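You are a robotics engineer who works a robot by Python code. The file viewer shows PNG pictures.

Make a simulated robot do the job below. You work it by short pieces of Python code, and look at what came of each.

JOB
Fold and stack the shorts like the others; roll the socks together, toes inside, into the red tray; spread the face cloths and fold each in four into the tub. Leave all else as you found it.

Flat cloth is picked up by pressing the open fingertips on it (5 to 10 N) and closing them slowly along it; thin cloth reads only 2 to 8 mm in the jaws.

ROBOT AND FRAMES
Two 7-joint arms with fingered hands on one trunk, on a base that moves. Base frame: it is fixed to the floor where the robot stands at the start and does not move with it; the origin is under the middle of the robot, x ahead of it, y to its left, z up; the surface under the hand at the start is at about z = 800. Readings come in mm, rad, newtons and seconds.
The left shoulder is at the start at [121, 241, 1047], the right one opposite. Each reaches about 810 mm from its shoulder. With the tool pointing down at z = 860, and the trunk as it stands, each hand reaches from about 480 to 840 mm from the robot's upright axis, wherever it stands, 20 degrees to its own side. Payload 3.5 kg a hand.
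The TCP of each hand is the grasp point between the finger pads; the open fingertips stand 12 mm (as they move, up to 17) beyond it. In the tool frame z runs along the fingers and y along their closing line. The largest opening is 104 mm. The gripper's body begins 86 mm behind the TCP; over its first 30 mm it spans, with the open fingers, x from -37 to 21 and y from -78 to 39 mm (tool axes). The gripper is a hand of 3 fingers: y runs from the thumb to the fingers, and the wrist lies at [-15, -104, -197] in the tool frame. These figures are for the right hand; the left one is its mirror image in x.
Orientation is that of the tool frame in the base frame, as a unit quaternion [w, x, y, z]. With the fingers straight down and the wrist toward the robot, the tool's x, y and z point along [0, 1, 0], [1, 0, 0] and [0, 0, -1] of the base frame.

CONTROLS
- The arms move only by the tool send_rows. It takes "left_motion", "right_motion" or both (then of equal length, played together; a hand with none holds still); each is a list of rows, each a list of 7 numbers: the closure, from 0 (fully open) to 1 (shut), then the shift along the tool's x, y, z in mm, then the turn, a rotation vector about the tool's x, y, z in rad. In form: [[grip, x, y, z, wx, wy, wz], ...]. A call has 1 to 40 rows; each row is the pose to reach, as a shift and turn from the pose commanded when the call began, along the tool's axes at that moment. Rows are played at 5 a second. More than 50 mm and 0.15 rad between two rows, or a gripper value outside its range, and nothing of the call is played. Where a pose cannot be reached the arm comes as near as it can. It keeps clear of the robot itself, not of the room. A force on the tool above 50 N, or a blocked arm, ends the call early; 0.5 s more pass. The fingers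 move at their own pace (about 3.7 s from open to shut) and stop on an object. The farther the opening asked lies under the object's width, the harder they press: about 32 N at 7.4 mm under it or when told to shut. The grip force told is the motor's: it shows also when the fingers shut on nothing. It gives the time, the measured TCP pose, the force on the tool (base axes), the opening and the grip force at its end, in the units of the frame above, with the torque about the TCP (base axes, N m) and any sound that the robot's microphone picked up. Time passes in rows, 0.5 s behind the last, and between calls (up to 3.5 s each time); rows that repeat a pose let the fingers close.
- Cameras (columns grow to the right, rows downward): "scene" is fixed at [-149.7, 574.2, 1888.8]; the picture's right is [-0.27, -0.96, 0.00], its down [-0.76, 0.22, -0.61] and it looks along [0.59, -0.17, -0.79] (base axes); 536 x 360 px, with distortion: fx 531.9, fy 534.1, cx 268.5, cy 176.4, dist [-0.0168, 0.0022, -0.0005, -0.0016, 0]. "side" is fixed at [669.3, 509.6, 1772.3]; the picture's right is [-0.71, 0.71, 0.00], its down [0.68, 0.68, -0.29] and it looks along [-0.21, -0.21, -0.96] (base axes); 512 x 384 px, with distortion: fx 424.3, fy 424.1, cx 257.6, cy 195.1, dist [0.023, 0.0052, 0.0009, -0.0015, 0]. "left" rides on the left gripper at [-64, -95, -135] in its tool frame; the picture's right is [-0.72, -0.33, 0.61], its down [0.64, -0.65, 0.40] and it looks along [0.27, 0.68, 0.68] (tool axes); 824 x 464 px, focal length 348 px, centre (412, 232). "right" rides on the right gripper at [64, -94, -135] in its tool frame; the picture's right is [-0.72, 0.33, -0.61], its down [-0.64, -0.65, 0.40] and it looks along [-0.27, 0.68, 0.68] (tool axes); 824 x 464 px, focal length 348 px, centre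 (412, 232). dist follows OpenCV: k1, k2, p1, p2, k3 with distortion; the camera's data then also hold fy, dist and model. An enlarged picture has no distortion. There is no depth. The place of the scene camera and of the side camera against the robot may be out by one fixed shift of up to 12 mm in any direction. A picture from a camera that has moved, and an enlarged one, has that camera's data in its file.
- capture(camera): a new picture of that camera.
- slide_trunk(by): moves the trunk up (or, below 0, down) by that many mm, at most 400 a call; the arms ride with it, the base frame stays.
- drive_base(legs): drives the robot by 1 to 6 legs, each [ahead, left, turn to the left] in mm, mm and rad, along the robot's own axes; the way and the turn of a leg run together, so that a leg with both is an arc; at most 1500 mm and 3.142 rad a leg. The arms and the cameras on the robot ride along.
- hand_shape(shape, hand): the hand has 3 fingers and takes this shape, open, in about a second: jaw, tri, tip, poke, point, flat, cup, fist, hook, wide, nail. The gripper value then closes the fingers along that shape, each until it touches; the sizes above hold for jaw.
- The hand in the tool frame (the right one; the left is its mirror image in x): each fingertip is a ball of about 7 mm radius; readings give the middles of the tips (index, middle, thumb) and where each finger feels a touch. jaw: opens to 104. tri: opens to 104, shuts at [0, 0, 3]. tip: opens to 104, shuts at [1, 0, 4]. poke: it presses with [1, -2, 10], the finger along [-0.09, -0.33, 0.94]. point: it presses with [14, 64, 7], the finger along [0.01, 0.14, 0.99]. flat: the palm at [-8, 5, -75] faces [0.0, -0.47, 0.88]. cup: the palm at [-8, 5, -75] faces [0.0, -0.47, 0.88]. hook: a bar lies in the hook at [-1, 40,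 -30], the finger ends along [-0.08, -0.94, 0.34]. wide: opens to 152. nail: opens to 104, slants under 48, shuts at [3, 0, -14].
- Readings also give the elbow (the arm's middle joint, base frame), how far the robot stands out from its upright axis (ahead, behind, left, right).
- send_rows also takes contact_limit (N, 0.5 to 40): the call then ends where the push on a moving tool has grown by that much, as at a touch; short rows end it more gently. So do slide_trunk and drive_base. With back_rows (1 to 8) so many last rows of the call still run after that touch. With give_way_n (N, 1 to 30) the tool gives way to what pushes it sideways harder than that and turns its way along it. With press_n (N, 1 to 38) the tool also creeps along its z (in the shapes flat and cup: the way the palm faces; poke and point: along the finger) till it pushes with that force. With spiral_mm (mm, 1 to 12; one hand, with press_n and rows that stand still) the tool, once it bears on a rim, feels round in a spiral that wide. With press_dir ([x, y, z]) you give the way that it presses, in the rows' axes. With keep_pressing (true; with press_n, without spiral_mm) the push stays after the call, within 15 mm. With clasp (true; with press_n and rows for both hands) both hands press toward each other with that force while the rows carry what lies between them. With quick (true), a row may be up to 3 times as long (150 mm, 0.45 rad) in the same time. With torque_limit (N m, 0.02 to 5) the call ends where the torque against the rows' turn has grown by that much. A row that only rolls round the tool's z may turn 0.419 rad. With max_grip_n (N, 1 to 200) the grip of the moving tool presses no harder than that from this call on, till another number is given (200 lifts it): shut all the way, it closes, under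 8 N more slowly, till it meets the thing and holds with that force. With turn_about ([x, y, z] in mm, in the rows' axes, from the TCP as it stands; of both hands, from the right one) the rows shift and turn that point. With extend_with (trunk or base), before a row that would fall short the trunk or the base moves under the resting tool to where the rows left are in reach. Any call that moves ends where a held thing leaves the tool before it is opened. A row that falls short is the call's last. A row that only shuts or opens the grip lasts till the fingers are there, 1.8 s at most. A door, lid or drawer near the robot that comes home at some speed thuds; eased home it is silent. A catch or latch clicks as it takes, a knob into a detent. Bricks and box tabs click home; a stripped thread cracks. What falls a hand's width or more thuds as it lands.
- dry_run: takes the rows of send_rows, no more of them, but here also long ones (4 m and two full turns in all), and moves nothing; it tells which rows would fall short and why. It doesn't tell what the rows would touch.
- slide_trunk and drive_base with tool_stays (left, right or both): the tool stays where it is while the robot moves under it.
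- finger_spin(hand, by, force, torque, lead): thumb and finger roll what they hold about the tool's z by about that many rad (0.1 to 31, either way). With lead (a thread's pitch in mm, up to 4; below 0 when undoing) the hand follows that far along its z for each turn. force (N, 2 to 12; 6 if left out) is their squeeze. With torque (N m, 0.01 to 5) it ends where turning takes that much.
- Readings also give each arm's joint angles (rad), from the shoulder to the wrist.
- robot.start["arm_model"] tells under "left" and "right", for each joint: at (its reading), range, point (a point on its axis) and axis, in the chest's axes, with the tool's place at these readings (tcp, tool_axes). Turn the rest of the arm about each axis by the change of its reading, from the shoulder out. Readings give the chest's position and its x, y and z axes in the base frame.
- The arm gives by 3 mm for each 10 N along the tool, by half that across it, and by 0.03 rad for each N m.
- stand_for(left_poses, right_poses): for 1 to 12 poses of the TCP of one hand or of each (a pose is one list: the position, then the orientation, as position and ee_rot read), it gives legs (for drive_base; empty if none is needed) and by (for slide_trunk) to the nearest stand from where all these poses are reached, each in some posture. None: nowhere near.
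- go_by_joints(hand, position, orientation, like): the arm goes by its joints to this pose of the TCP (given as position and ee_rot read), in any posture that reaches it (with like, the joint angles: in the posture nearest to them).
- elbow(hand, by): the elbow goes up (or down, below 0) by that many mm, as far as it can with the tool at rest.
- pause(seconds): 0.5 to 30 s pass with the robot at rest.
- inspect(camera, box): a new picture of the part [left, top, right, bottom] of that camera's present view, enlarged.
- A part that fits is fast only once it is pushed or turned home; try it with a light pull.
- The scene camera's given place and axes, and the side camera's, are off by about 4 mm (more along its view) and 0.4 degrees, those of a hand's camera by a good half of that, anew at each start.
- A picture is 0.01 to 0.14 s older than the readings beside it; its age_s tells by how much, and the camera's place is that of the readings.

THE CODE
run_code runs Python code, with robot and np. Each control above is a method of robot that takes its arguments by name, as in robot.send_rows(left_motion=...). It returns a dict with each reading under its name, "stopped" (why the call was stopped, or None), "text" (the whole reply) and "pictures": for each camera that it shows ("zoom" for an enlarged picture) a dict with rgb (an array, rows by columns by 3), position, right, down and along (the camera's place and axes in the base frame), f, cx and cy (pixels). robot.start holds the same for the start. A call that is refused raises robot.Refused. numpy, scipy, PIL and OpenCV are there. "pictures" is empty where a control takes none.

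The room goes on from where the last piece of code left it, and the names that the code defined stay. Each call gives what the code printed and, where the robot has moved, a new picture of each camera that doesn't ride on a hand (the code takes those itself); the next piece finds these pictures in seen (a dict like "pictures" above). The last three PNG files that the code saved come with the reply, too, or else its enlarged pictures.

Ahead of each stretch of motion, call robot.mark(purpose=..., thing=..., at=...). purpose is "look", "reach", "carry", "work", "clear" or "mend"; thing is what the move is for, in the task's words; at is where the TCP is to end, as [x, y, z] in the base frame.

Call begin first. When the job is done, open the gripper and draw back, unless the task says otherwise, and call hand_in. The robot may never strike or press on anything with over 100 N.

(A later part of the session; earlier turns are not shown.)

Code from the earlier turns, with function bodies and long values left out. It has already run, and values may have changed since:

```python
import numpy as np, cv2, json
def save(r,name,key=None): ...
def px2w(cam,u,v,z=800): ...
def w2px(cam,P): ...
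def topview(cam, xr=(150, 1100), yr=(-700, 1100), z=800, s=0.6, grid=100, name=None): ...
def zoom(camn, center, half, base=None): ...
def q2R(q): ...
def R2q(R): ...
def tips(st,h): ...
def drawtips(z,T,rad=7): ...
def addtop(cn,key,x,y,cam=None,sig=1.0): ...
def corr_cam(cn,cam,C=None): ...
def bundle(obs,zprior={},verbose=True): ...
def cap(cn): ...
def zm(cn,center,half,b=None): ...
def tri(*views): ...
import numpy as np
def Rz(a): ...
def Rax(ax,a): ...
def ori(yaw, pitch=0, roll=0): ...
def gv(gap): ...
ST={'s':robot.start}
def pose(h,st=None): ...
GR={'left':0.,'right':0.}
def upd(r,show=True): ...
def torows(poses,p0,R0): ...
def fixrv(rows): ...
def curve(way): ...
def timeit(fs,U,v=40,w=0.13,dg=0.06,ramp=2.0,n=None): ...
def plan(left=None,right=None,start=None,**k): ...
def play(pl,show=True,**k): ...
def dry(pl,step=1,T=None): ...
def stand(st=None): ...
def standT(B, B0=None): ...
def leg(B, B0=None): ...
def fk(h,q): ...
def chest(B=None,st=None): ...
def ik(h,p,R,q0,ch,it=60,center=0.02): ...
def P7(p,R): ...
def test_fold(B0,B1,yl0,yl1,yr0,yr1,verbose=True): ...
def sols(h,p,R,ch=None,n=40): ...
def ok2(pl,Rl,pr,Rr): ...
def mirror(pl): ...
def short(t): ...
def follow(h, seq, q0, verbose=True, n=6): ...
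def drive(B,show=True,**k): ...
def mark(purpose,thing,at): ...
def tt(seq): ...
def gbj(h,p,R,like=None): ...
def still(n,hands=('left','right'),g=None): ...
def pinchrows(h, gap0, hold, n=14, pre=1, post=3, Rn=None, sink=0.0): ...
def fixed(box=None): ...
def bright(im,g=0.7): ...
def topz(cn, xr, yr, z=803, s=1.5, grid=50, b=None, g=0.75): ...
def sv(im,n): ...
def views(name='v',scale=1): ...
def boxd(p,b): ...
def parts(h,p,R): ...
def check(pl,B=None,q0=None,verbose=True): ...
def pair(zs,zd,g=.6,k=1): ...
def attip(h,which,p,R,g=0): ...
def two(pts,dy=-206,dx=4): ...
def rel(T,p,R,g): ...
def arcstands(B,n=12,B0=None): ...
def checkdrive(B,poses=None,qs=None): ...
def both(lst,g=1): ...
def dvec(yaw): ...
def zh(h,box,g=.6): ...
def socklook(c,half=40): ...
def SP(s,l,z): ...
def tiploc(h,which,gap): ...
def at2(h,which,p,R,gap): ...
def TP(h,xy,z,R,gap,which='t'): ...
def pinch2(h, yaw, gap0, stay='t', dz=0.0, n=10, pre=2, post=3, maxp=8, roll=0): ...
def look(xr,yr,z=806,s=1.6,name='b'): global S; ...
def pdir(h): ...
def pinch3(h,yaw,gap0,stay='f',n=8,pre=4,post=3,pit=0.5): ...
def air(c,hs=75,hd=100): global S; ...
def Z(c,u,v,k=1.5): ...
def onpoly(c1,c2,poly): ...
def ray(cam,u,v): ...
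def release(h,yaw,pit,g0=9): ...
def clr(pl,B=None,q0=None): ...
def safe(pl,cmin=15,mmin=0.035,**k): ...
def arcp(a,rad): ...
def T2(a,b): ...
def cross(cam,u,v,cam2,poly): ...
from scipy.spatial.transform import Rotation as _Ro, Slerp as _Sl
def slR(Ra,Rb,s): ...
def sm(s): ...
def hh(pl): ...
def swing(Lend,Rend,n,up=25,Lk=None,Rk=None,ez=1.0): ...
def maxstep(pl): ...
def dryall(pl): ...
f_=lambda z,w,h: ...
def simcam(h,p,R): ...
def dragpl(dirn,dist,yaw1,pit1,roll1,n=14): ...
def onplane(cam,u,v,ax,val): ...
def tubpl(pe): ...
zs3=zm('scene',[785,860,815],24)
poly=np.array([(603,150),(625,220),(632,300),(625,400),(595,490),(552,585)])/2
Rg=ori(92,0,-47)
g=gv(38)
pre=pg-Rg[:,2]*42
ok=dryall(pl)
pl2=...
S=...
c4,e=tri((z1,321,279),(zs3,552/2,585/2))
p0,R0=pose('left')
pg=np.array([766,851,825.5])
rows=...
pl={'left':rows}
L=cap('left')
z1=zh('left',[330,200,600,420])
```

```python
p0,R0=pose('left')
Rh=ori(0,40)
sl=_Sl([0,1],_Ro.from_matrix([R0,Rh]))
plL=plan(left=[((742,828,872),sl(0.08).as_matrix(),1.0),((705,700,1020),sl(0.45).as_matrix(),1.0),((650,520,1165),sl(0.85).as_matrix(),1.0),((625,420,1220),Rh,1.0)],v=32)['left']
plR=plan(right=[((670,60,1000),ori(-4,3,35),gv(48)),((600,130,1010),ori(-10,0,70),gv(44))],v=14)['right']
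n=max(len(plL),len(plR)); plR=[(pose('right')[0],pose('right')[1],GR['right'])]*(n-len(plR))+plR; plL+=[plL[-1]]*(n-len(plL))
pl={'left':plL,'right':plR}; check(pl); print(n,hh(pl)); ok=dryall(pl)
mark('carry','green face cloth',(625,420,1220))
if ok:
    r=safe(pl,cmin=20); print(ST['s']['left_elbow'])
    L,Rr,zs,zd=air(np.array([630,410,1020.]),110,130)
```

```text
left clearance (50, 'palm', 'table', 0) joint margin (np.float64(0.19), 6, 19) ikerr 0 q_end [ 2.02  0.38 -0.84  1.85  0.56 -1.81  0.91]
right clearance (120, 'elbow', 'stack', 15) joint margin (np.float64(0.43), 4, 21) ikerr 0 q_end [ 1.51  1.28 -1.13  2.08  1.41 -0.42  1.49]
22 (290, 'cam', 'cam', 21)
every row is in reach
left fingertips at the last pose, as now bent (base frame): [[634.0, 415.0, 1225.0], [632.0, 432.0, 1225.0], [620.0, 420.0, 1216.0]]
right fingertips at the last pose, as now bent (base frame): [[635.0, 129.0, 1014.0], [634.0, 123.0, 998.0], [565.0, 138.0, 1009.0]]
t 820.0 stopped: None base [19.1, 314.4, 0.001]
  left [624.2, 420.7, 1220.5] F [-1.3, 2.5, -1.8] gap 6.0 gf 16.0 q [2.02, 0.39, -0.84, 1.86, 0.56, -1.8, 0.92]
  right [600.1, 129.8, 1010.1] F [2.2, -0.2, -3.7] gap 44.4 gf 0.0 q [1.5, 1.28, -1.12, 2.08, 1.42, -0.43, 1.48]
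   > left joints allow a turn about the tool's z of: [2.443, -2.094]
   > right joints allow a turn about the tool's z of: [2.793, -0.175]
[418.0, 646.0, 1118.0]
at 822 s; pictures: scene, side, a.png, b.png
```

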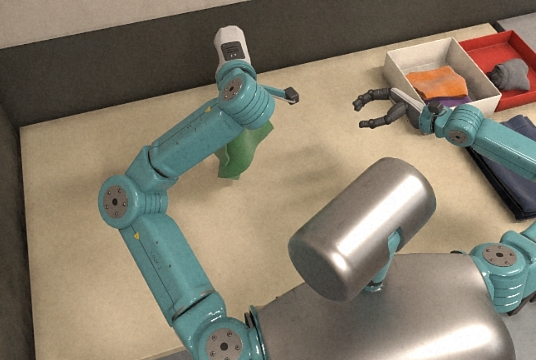

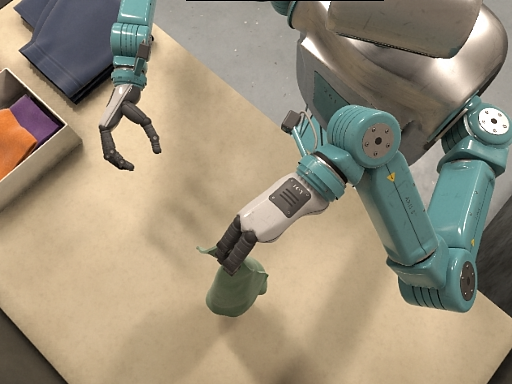

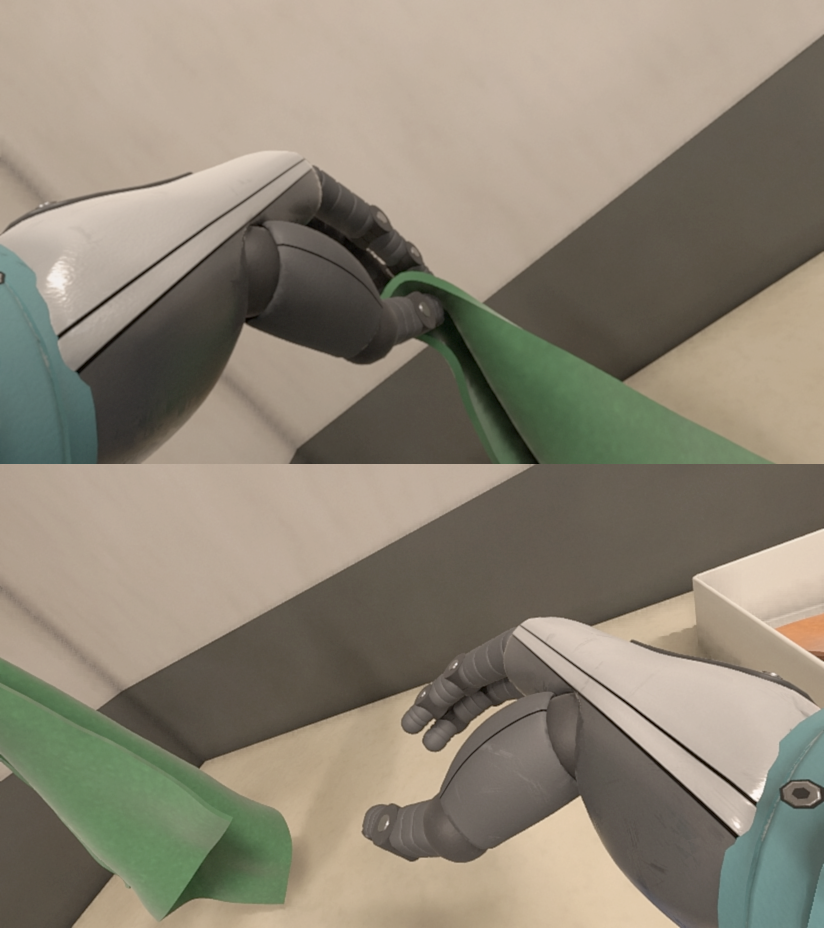

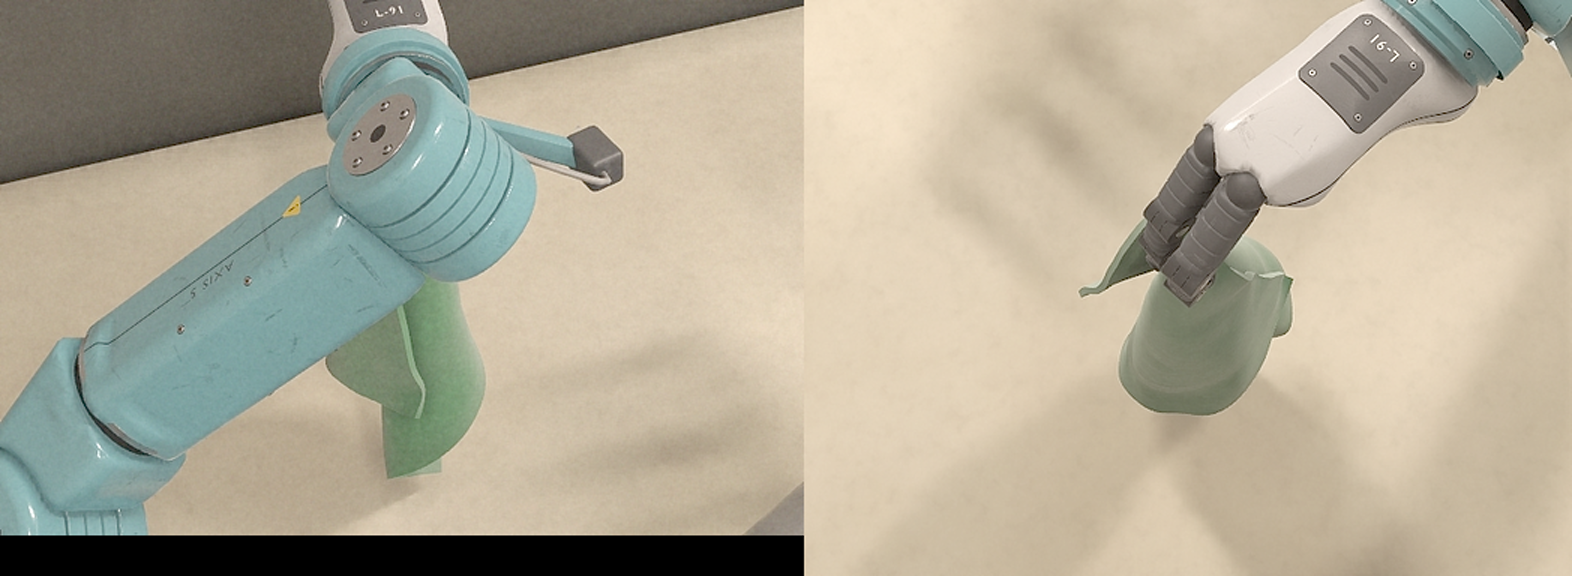

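```python
z2=zh('right',[0,190,330,464]); zd=zm('side',[630,400,1000],55)
sv(bright(z2['rgb'],.55),'a.png'); sv(cv2.resize(bright(zd['rgb'],.6),None,fx=1.8,fy=1.8,interpolation=cv2.INTER_CUBIC),'b.png')
sv(cv2.resize(bright(S['scene']['rgb'],.6)[90:200,180:310],None,fx=6,fy=6,interpolation=cv2.INTER_CUBIC),'c.png')
```

```text
at 826 s; pictures: a.png, b.png, c.png
```

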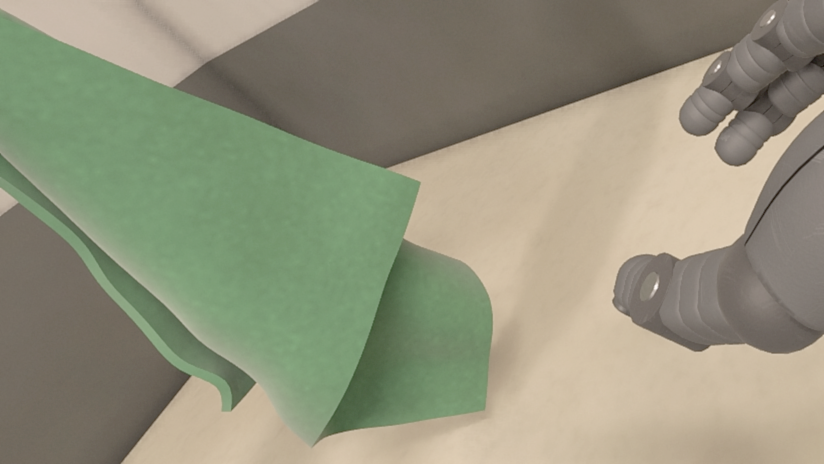

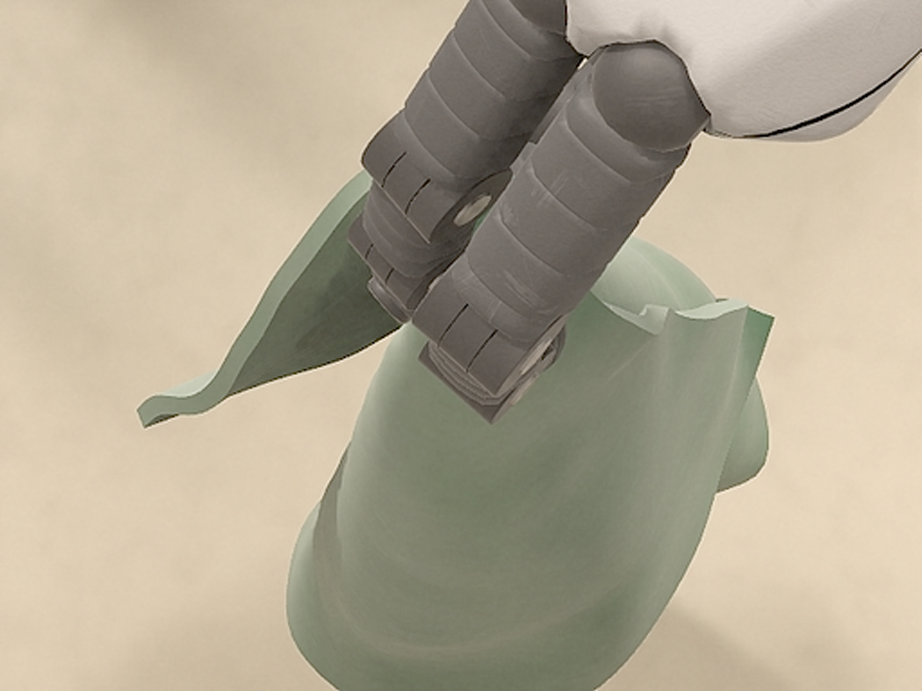

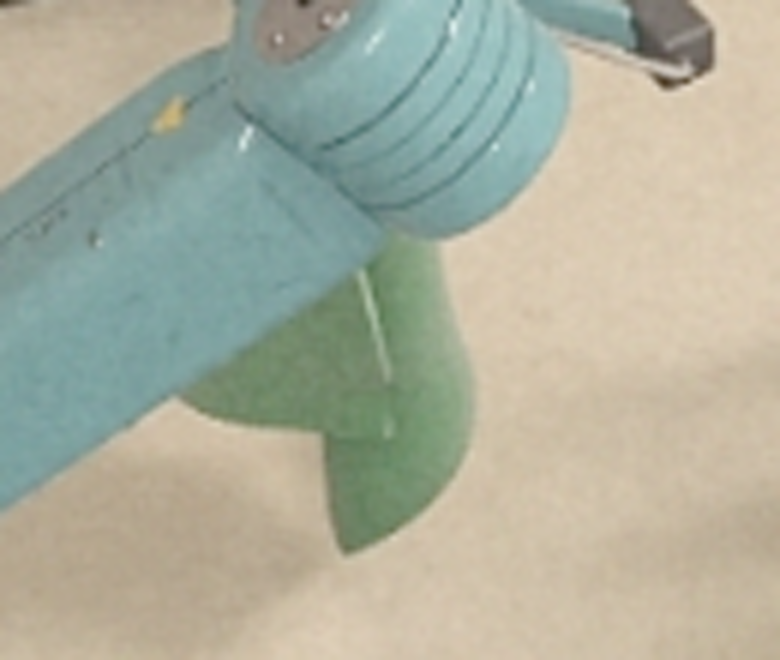

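```python
S={'scene':robot.capture(camera='scene')['pictures']['scene'],'side':robot.capture(camera='side')['pictures']['side']}
z2=zh('right',[0,190,330,464]); zd=zm('side',[630,400,1000],55); zs=zm('scene',[620,390,930],45)
sv(bright(z2['rgb'],.55),'a.png'); sv(cv2.resize(bright(zd['rgb'],.6),None,fx=1.5,fy=1.5,interpolation=cv2.INTER_CUBIC),'b.png'); sv(cv2.resize(bright(zs['rgb'],.6),None,fx=1.5,fy=1.5,interpolation=cv2.INTER_CUBIC),'c.png')
```

```text
at 829 s; pictures: a.png, b.png, c.png
```

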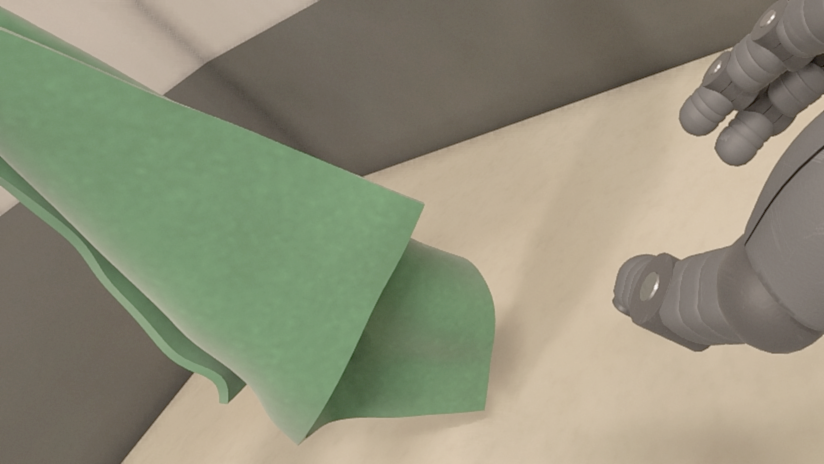

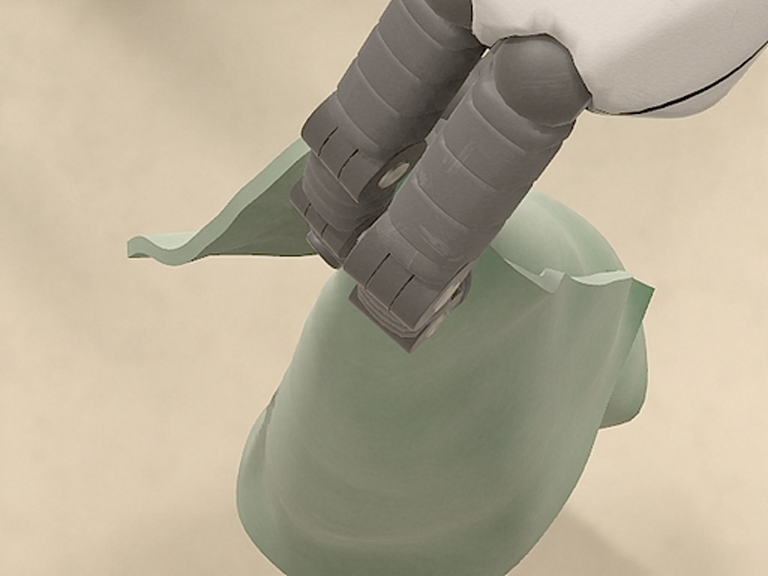

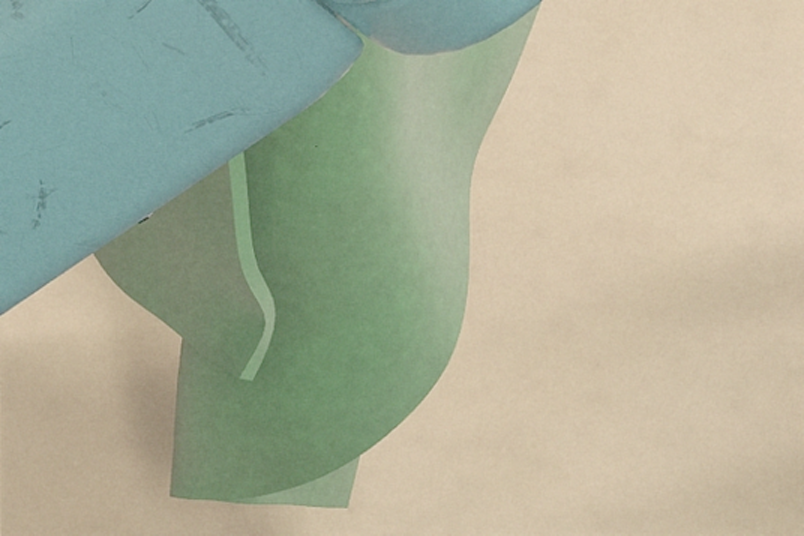

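```python
k=1.5
C,e=tri((z2,424,204),(zd,128/k,247/k)); print('corner',C,e)
polyU=np.array([(128,245),(140,238),(170,252),(200,235),(230,202),(270,165),(305,140)])/k
for u,v in [(380,186),(320,160),(250,130),(150,88)]: print('upper',cross(z2,u,v,zd,polyU))
polyD=np.array([(128,256),(170,264),(205,256),(260,255),(315,254)])/k
for u,v in [(405,245),(385,285),(360,335)]: print('lower',cross(z2,u,v,zd,polyD))
print('fold low',tri((z2,299,443),(zs,171/k,495/k)))
print('bottom',tri((z2,485,410),(zs,348/k,507/k)))
print('other corner',tri((z2,222,402),(zs,247/k,379/k),(zd,632/k,275/k)))
print(pose('left')[0])
```

```text
corner [670.2 337.9 974.6] [0.1, 0.1]
upper (array([665., 345., 999.]), np.float64(0.5))
upper (array([ 662.,  358., 1028.]), np.float64(1.1))
upper (array([ 655.,  366., 1060.]), np.float64(0.6))
upper (array([ 645.,  373., 1101.]), np.float64(0.6))
lower (array([654., 354., 962.]), np.float64(0.9))
lower (array([638., 369., 951.]), np.float64(1.0))
lower (array([614., 378., 943.]), np.float64(54.0))
fold low (array([583.4, 461.8, 897.1]), [5.1, 5.1])
bottom (array([631.2, 406.4, 816.8]), [1.1, 1.1])
other corner (array([575.7, 440.2, 956.2]), [1.3, 1.9, 2.6])
[ 624.2  420.7 1220.5]
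at 829 s; pictures: none, as the robot has not moved
```

```python
G=C+28*np.array([-0.59,0.73,0.34])
for yw in (40,32,25):
    R=ori(yw,0,68); pre=G-R[:,2]*70
    pl=plan(right=[((660,215,1010),ori(yw*0.6,0,69),gv(50)),(pre,R,gv(52)),(G,R,gv(52))],v=25)
    print(yw,pre.round(),len(pl['right']),end=' '); check(pl); dryall(pl)
    pl['left']=[(pose('left')[0],pose('left')[1],1.0)]*len(pl['right']); print(hh(pl))
```

```text
40 [ 695.  309. 1010.] 14 right clearance (77, 'elbow', 'stack', 3) joint margin (np.float64(0.36), 4, 10) ikerr 17 q_end [ 1.66  0.18 -1.04  0.75  2.24 -1.2   0.09]
right hand would fall short: row 10, 11 (row 10: the arm is stretched; short by 17.0 mm and 0.052 rad; another posture of the arm reaches the last pose; with extend_with the robot looks for a place from which the rows are in reach)
right fingertips at the last pose, as now bent (base frame): [[671.0, 381.0, 989.0], [676.0, 377.0, 974.0], [628.0, 341.0, 984.0]]
(227, 'cam', 'cam', 13)
32 [ 688.  303. 1010.] 13 right clearance (78, 'elbow', 'stack', 3) joint margin (np.float64(0.47), 4, 0) ikerr 0 q_end [ 1.61  0.31 -1.07  1.05  2.15 -0.97  0.29]
every row is in reach
right fingertips at the last pose, as now bent (base frame): [[675.0, 379.0, 989.0], [678.0, 373.0, 974.0], [626.0, 345.0, 984.0]]
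(214, 'cam', 'cam', 12)
25 [ 681.  300. 1010.] 13 right clearance (78, 'elbow', 'stack', 3) joint margin (np.float64(0.46), 4, 0) ikerr 0 q_end [ 1.59  0.4  -1.11  1.24  2.04 -0.79  0.49]
every row is in reach
right fingertips at the last pose, as now bent (base frame): [[677.0, 376.0, 989.0], [680.0, 370.0, 974.0], [625.0, 348.0, 984.0]]
(202, 'cam', 'cam', 12)
at 829 s; pictures: scene, side
```

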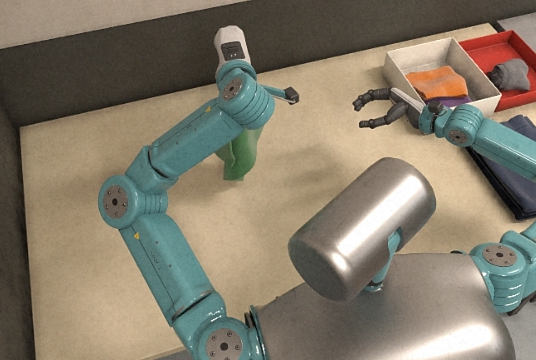

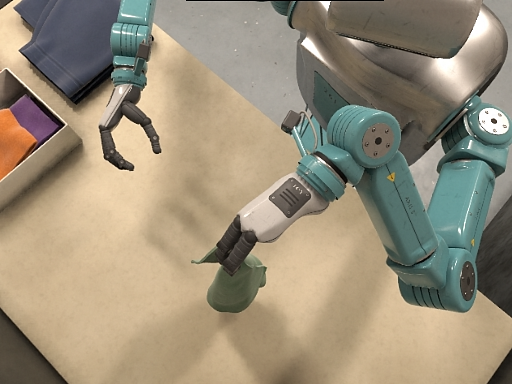

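```python
Rr_=ori(30,0,68); pre=G-Rr_[:,2]*72
pl=plan(right=[((660,215,1010),ori(16,0,69),gv(50)),(pre,Rr_,gv(52))],v=25)
mark('reach','green face cloth',G)
r=safe(pl,cmin=20); print(ST['s']['right_elbow'],tips(ST['s'],'right').round())
S={'scene':robot.capture(camera='scene')['pictures']['scene'],'side':robot.capture(camera='side')['pictures']['side']}
z2=zh('right',[140,130,560,440]); zd=zm('side',[660,345,990],45)
sv(bright(z2['rgb'],.55),'a.png'); sv(cv2.resize(bright(zd['rgb'],.6),None,fx=1.5,fy=1.5,interpolation=cv2.INTER_CUBIC),'b.png')
```

```text
t 831.4 stopped: None base [19.1, 314.4, 0.001]
  left [624.4, 420.7, 1220.3] F [-1.8, 1.8, -1.5] gap 6.0 gf 15.8 q [2.02, 0.39, -0.84, 1.86, 0.56, -1.8, 0.92]
  right [686.3, 300.5, 1012.3] F [1.1, -0.9, -1.6] gap 50.6 gf 0.1 q [1.66, 0.32, -0.97, 0.85, 2.15, -1.13, 0.22]
   > right joints allow a turn about the tool's z of: [1.047, -0.524]
[430.0, -2.0, 1012.0] [[ 711.  322. 1017.]
 [ 715.  316. 1001.]
 [ 656.  287. 1012.]]
at 832 s; pictures: scene, side, a.png, b.png
```

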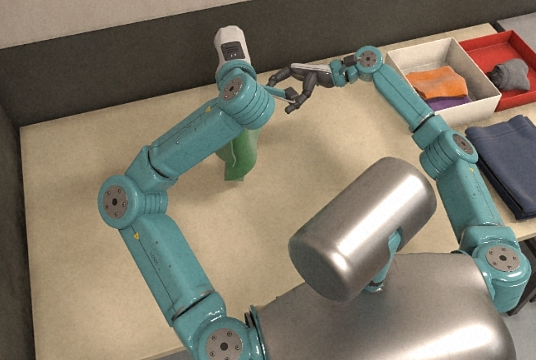

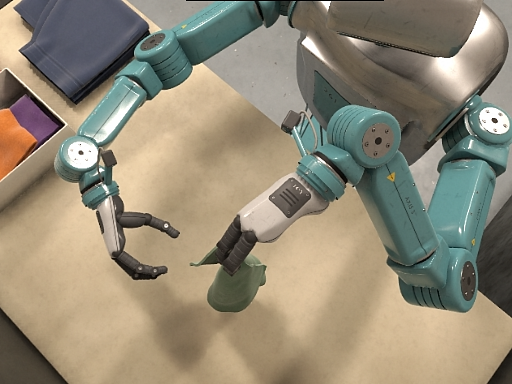

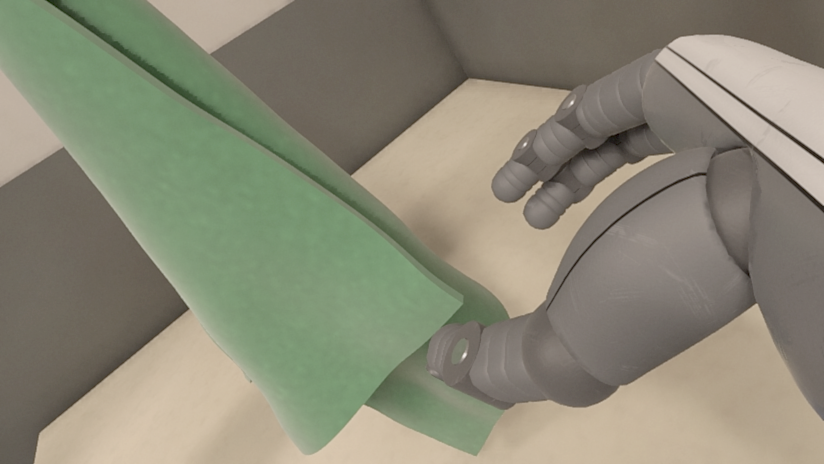

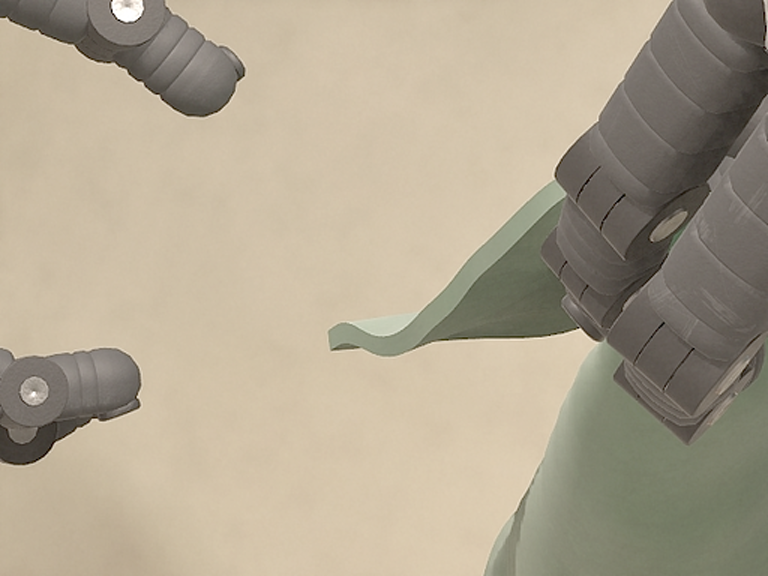

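```python
C,e=tri((z2,463,301),(zd,329/1.5,340/1.5)); print(C,e)
G=C+29*np.array([-0.59,0.73,0.34]); p0,R0=pose('right')
rows=[(p0+(G-p0)*u,Rr_,gv(g_)) for u,g_ in [(0.18,50),(0.42,47),(0.68,44),(0.89,41),(1,37),(1,31),(1,25),(1,19),(1,13),(1,6),(1,0),(1,0),(1,0),(1,0)]]
pl={'right':rows}; check(pl)
r=safe(pl,cmin=20,max_grip_n=16); print(tips(ST['s'],'right').round(),np.linalg.norm(pose('left')[0]-pose('right')[0]))
S={'scene':robot.capture(camera='scene')['pictures']['scene'],'side':robot.capture(camera='side')['pictures']['side']}
z2=zh('right',[140,130,560,440]); zd=zm('side',[660,345,990],45)
sv(bright(z2['rgb'],.55),'a.png'); sv(cv2.resize(bright(zd['rgb'],.6),None,fx=1.5,fy=1.5,interpolation=cv2.INTER_CUBIC),'b.png')
```

```text
[675.3 340.1 974.1] [0.6, 0.6]
right clearance (126, 'elbow', 'table', 4) joint margin (np.float64(0.7), 2, 4) ikerr 0 q_end [ 1.58  0.3  -1.04  1.06  2.09 -0.94  0.34]
t 836.4 stopped: None base [19.1, 314.4, 0.001]
  left [624.5, 420.8, 1220.3] F [-1.5, 1.8, -1.6] gap 6.0 gf 15.4 q [2.02, 0.39, -0.84, 1.86, 0.56, -1.8, 0.92]
  right [658.1, 361.5, 983.7] F [1.3, -1.1, -2.0] gap 4.8 gf 15.8 q [1.59, 0.31, -1.06, 1.07, 2.11, -0.93, 0.33]
   > right joints allow a turn about the tool's z of: [1.222, -0.698]
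[[662. 371. 988.]
 [665. 363. 973.]
 [652. 360. 983.]] 246.221465351825
at 837 s; pictures: scene, side, a.png, b.png
```

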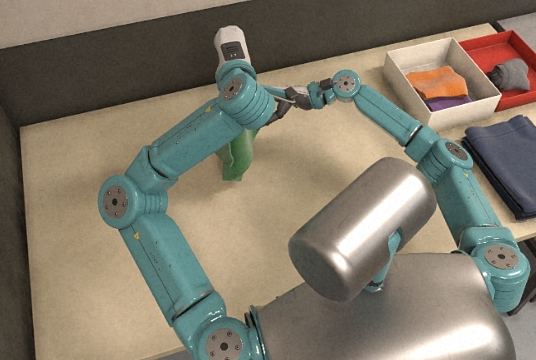

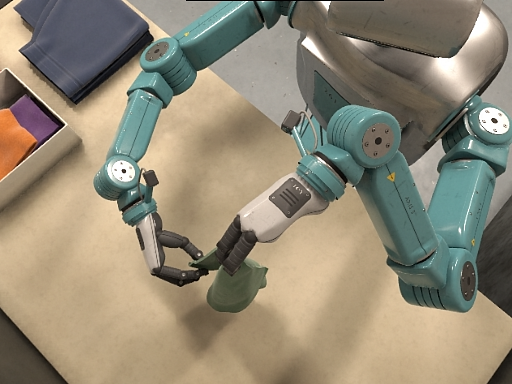

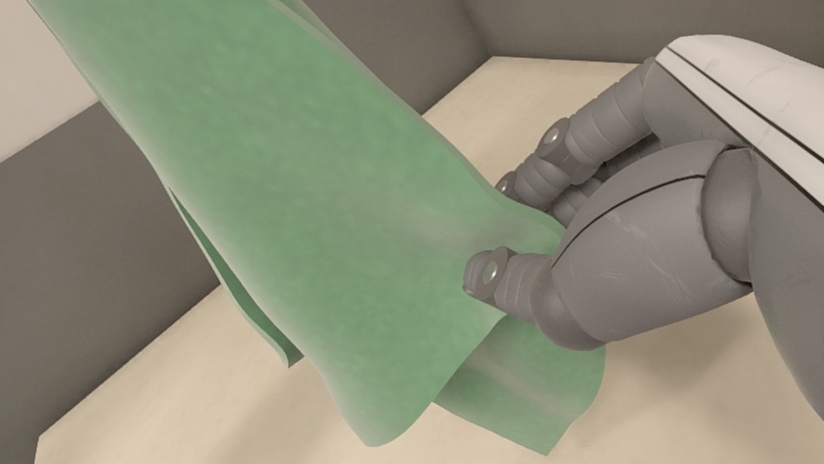

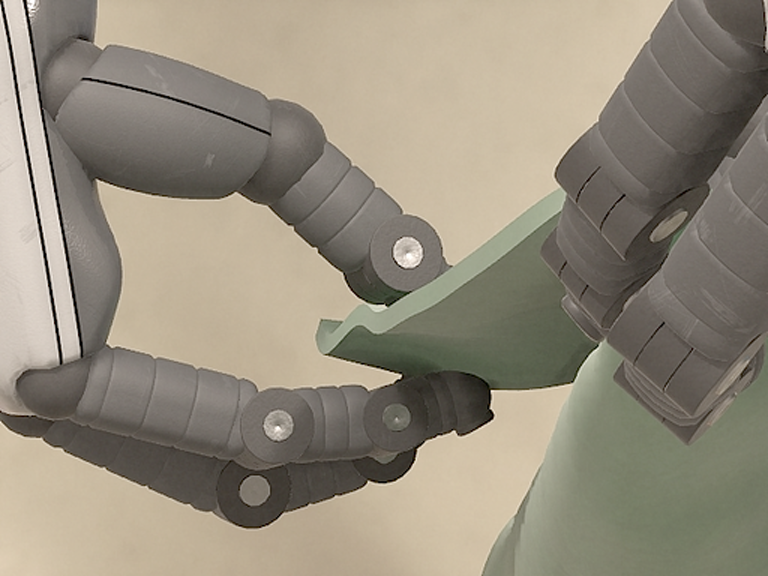

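```python
Lend=(np.array([500,436,1104.]),ori(-6,20,-15)); Rend=(np.array([500,194,1104.]),ori(6,20,10))
pl=swing(Lend,Rend,20,up=12,Lk=[(0.6,ori(0,30,-15))],Rk=[(0.3,ori(24,0,50)),(0.6,ori(18,6,22))],ez=1.15)
check(pl); print(hh(pl)); ok=dryall(pl)
print([round(np.linalg.norm(a[0]-b[0])) for a,b in zip(pl['left'],pl['right'])])
mark('work','green face cloth',Lend[0])
if ok:
    r=safe(pl,cmin=20)
    L,Rr,zs,zd=air(np.array([510,315,960.]),110,130)
```

```text
left clearance (164, 'elbow', 'leftwall', 18) joint margin (np.float64(0.03), 6, 15) ikerr 0 q_end [ 1.71  0.56 -0.51  2.32  1.09 -1.98  1.2 ]
right clearance (134, 'elbow', 'table', 0) joint margin (np.float64(0.21), 4, 19) ikerr 0 q_end [ 2.41  0.86 -1.33  2.3   1.33 -1.46  1.44]
(149, 'cam', 'cam', 19)
every row is in reach
left fingertips at the last pose, as now bent (base frame): [[507.0, 428.0, 1107.0], [506.0, 445.0, 1103.0], [493.0, 434.0, 1102.0]]
right fingertips at the last pose, as now bent (base frame): [[509.0, 201.0, 1105.0], [509.0, 184.0, 1103.0], [496.0, 194.0, 1101.0]]
[246, 245, 244, 243, 242, 240, 239, 238, 237, 236, 236, 236, 236, 237, 238, 239, 240, 240, 241, 242]
left clearance (164, 'elbow', 'leftwall', 18) joint margin (np.float64(0.03), 6, 15) ikerr 0 q_end [ 1.71  0.56 -0.51  2.32  1.09 -1.98  1.2 ]
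right clearance (134, 'elbow', 'table', 0) joint margin (np.float64(0.21), 4, 19) ikerr 0 q_end [ 2.41  0.86 -1.33  2.3   1.33 -1.46  1.44]
Traceback (most recent call last):
  File "code314", line 7, in <module>
    r=safe(pl,cmin=20)
  File "code139", line 15, in safe
    check(pl); raise RuntimeError('path not clear: nothing moved')
               ^^^^^^^^^^^^^^^^^^^^^^^^^^^^^^^^^^^^^^^^^^^^^^^^^^^
RuntimeError: path not clear: nothing moved
at 837 s; pictures: scene, side
```

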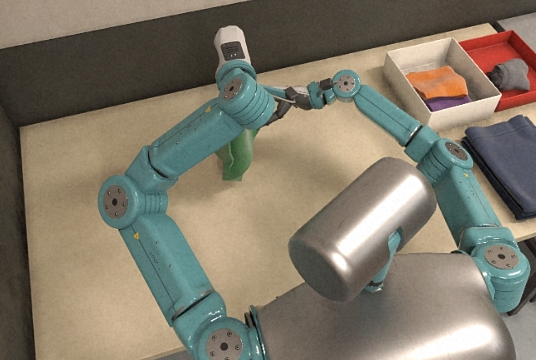

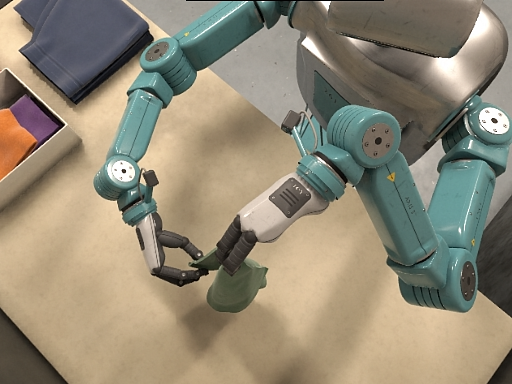

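```python
Lend=(np.array([505,436,1100.]),ori(-8,21,-25)); Rend=(np.array([505,194,1103.]),ori(6,20,12))
pl=swing(Lend,Rend,20,up=10,Lk=[(0.6,ori(0,31,-24))],Rk=[(0.3,ori(24,0,50)),(0.6,ori(18,6,22))],ez=1.15)
check(pl); print(hh(pl)); ok=dryall(pl)
mark('work','green face cloth',Lend[0])
if ok:
    r=safe(pl,cmin=20)
    L,Rr,zs,zd=air(np.array([510,315,960.]),110,130)
```

```text
left clearance (136, 'elbow', 'table', 19) joint margin (np.float64(0.18), 4, 18) ikerr 0 q_end [ 1.53  0.62 -0.37  2.33  1.14 -1.79  1.15]
right clearance (134, 'elbow', 'table', 0) joint margin (np.float64(0.22), 4, 19) ikerr 0 q_end [ 2.38  0.88 -1.33  2.3   1.32 -1.42  1.43]
(185, 'cam', 'cam', 19)
every row is in reach
left fingertips at the last pose, as now bent (base frame): [[511.0, 427.0, 1104.0], [512.0, 444.0, 1097.0], [498.0, 434.0, 1099.0]]
right fingertips at the last pose, as now bent (base frame): [[514.0, 201.0, 1104.0], [514.0, 184.0, 1102.0], [501.0, 194.0, 1100.0]]
t 841.3 stopped: None base [19.1, 314.4, 0.001]
  left [504.0, 435.3, 1101.0] F [-0.3, 1.8, -1.1] gap 6.0 gf 15.8 q [1.58, 0.69, -0.44, 2.33, 1.18, -1.72, 1.19]
  right [505.8, 193.6, 1104.0] F [0.6, 0.0, -1.9] gap 3.9 gf 15.8 q [2.37, 0.88, -1.31, 2.29, 1.32, -1.44, 1.42]
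   > left joints allow a turn about the tool's z of: [3.84, -2.443]
   > right joints allow a turn about the tool's z of: [2.269, -4.014]
at 844 s; pictures: scene, side, a.png, b.png
```

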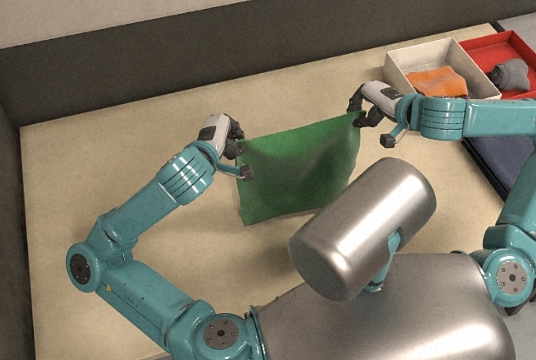

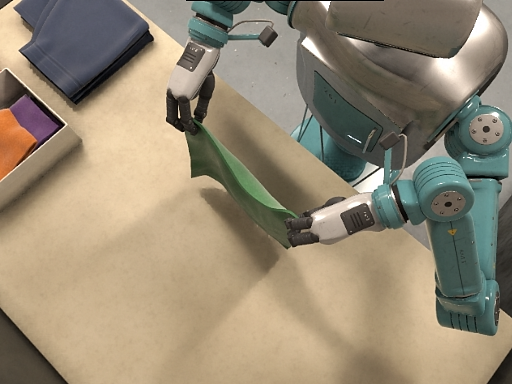

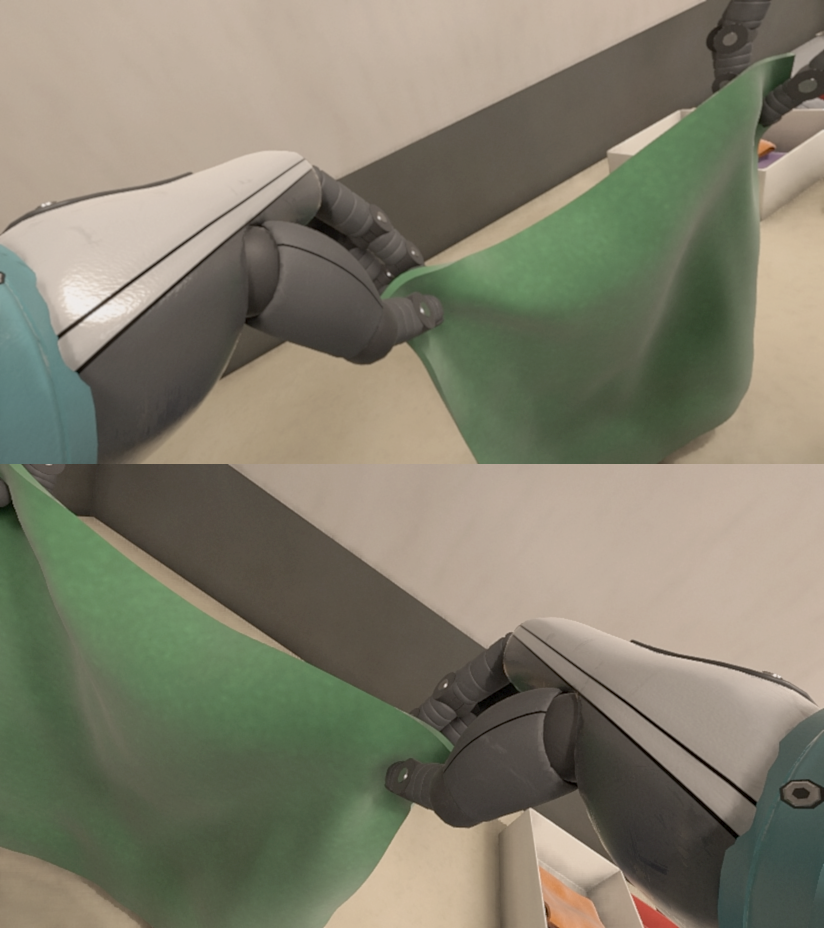

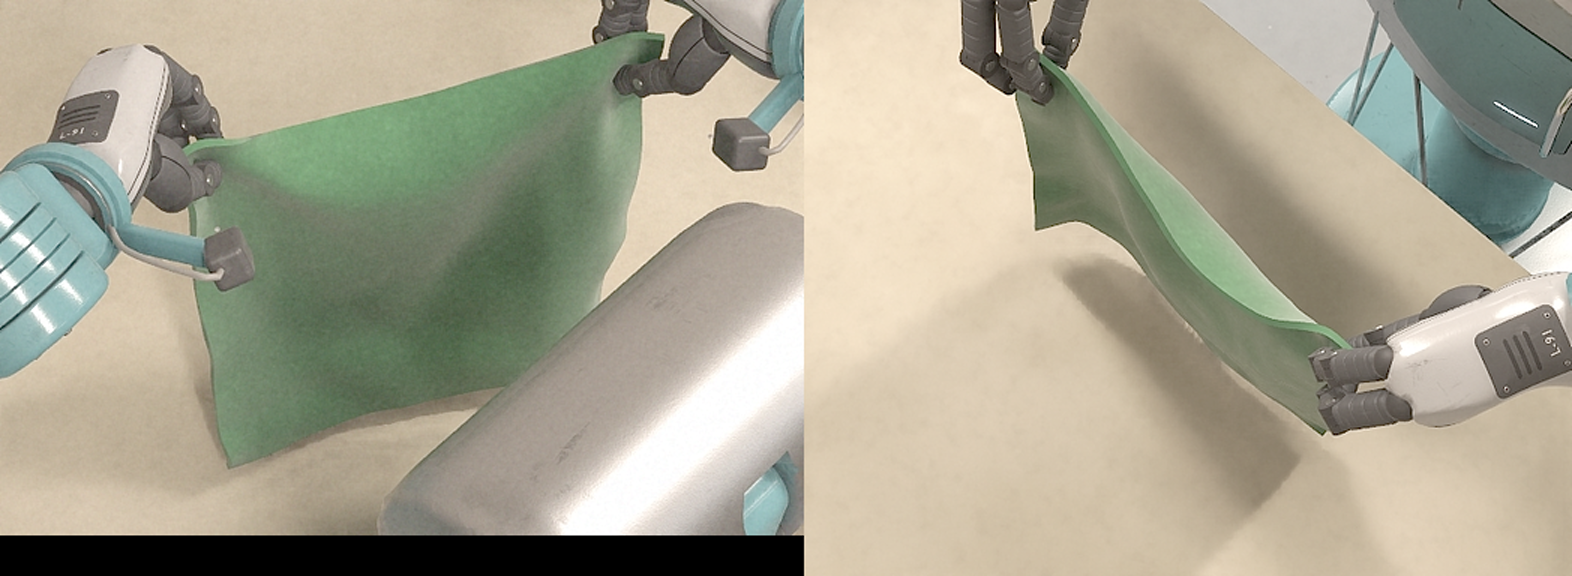

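```python
print('BL',tri(Z(zs,229,467),Z(zd,1325,434)))
for z in (815,825,835): print(z,px2w(*Z(zd,1036,229),z).round())
print('TR corner',tri(Z(zs,663,35),(L,795,56)))
def laypl(xe,pe):
    d=xe-757
    W=[(481+d,1088,17,242),(490+d,1073,14,243),(535+d,1054,10,244),(648+d,945,2,246),(757+d,829,pe,247)]
    Lw=[((x,315+w/2,z),ori(-6+i,pt,-22+3.5*i),1.0) for i,(x,z,pt,w) in enumerate(W)]
    Rw=[((x,315-w/2,z+2),ori(5-i,pt,11-1.5*i),1.0) for i,(x,z,pt,w) in enumerate(W)]
    return plan(left=Lw,right=Rw,v=24)
for xe,pe in [(775,-8),(770,-5),(765,-8)]:
    pl=laypl(xe,pe); print(xe,pe,len(pl['left'])); check(pl); dryall(pl)
```

```text
BL (array([490.7, 436. , 816. ]), [2.1, 2.1])
815 [536. 157. 815.]
825 [537. 161. 825.]
835 [539. 164. 835.]
TR corner (array([ 503.6,  174.5, 1126.6]), [1.8, 1.8])
775 -8 19
left clearance (85, 'palm', 'table', 18) joint margin (np.float64(0.15), 6, 2) ikerr 0 q_end [ 1.63  0.14 -0.95  0.68  0.89 -1.23  0.43]
right clearance (88, 'palm', 'table', 18) joint margin (np.float64(0.21), 4, 0) ikerr 0 q_end [ 1.83  0.16 -1.58  0.66  1.38 -1.07  0.57]
every row is in reach
left fingertips at the last pose, as now bent (base frame): [[783.0, 431.0, 826.0], [780.0, 448.0, 826.0], [769.0, 436.0, 829.0]]
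right fingertips at the last pose, as now bent (base frame): [[782.0, 197.0, 826.0], [781.0, 181.0, 826.0], [769.0, 191.0, 830.0]]
770 -5 19
left clearance (85, 'palm', 'table', 18) joint margin (np.float64(0.14), 6, 2) ikerr 0 q_end [ 1.58  0.22 -0.95  0.87  0.85 -1.23  0.52]
right clearance (88, 'palm', 'table', 18) joint margin (np.float64(0.2), 4, 1) ikerr 0 q_end [ 1.83  0.25 -1.6   0.85  1.3  -1.03  0.7 ]
every row is in reach
left fingertips at the last pose, as now bent (base frame): [[778.0, 431.0, 826.0], [775.0, 448.0, 826.0], [764.0, 436.0, 829.0]]
right fingertips at the last pose, as now bent (base frame): [[777.0, 197.0, 826.0], [777.0, 181.0, 826.0], [764.0, 190.0, 829.0]]
765 -8 19
left clearance (85, 'palm', 'table', 18) joint margin (np.float64(0.13), 6, 2) ikerr 0 q_end [ 1.6   0.19 -0.95  0.8   0.88 -1.27  0.49]
right clearance (88, 'palm', 'table', 18) joint margin (np.float64(0.18), 4, 1) ikerr 0 q_end [ 1.84  0.22 -1.59  0.79  1.36 -1.08  0.65]
every row is in reach
left fingertips at the last pose, as now bent (base frame): [[773.0, 431.0, 826.0], [770.0, 448.0, 826.0], [759.0, 436.0, 829.0]]
right fingertips at the last pose, as now bent (base frame): [[772.0, 197.0, 826.0], [771.0, 181.0, 826.0], [759.0, 190.0, 829.0]]
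at 844 s; pictures: scene, side
```

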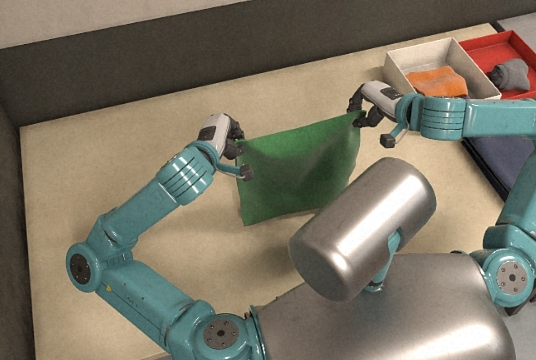

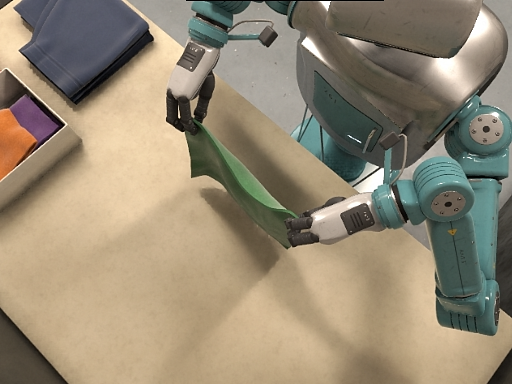

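```python
W=[(494,1091,18,242),(508,1077,15,243),(560,1056,10,244),(669,945,2,246),(778,829,-8,247)]
Lw=[((x,315+w/2,z),ori(-6+i,pt,-22+3.5*i),1.0) for i,(x,z,pt,w) in enumerate(W)]
Rw=[((x,315-w/2,z+(2 if i<4 else 0)),ori(5-i,pt,11-1.5*i),1.0) for i,(x,z,pt,w) in enumerate(W)]
pl=plan(left=Lw,right=Rw,v=24); check(pl); ok=dryall(pl)
mark('work','green face cloth',(778,438,829))
if ok:
    r=safe(pl,cmin=20)
    look((440,860),(110,520),z=804,s=1.8,name='b'); L,Rr=views('a')
```

```text
left clearance (85, 'palm', 'table', 19) joint margin (np.float64(0.15), 6, 2) ikerr 0 q_end [ 1.65  0.13 -0.94  0.63  0.89 -1.22  0.41]
right clearance (86, 'palm', 'table', 19) joint margin (np.float64(0.2), 4, 1) ikerr 0 q_end [ 1.83  0.14 -1.57  0.61  1.38 -1.06  0.54]
every row is in reach
left fingertips at the last pose, as now bent (base frame): [[786.0, 431.0, 826.0], [783.0, 448.0, 826.0], [772.0, 436.0, 829.0]]
right fingertips at the last pose, as now bent (base frame): [[785.0, 197.0, 824.0], [784.0, 181.0, 824.0], [772.0, 190.0, 828.0]]
t 847.9 stopped: None base [19.0, 314.4, 0.001]
  left [777.8, 438.2, 828.4] F [-0.2, 1.2, 0.7] gap 5.5 gf 16.0 q [1.66, 0.13, -0.99, 0.63, 0.94, -1.2, 0.42]
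  right [777.8, 190.5, 828.4] F [0.0, -0.5, 0.3] gap 3.9 gf 16.4 q [1.82, 0.14, -1.56, 0.6, 1.38, -1.07, 0.52]
   > left joints allow a turn about the tool's z of: [0.349, -0.524]
   > right joints allow a turn about the tool's z of: [0.349, -0.349]
at 848 s; pictures: scene, side, b.png, a.png
```

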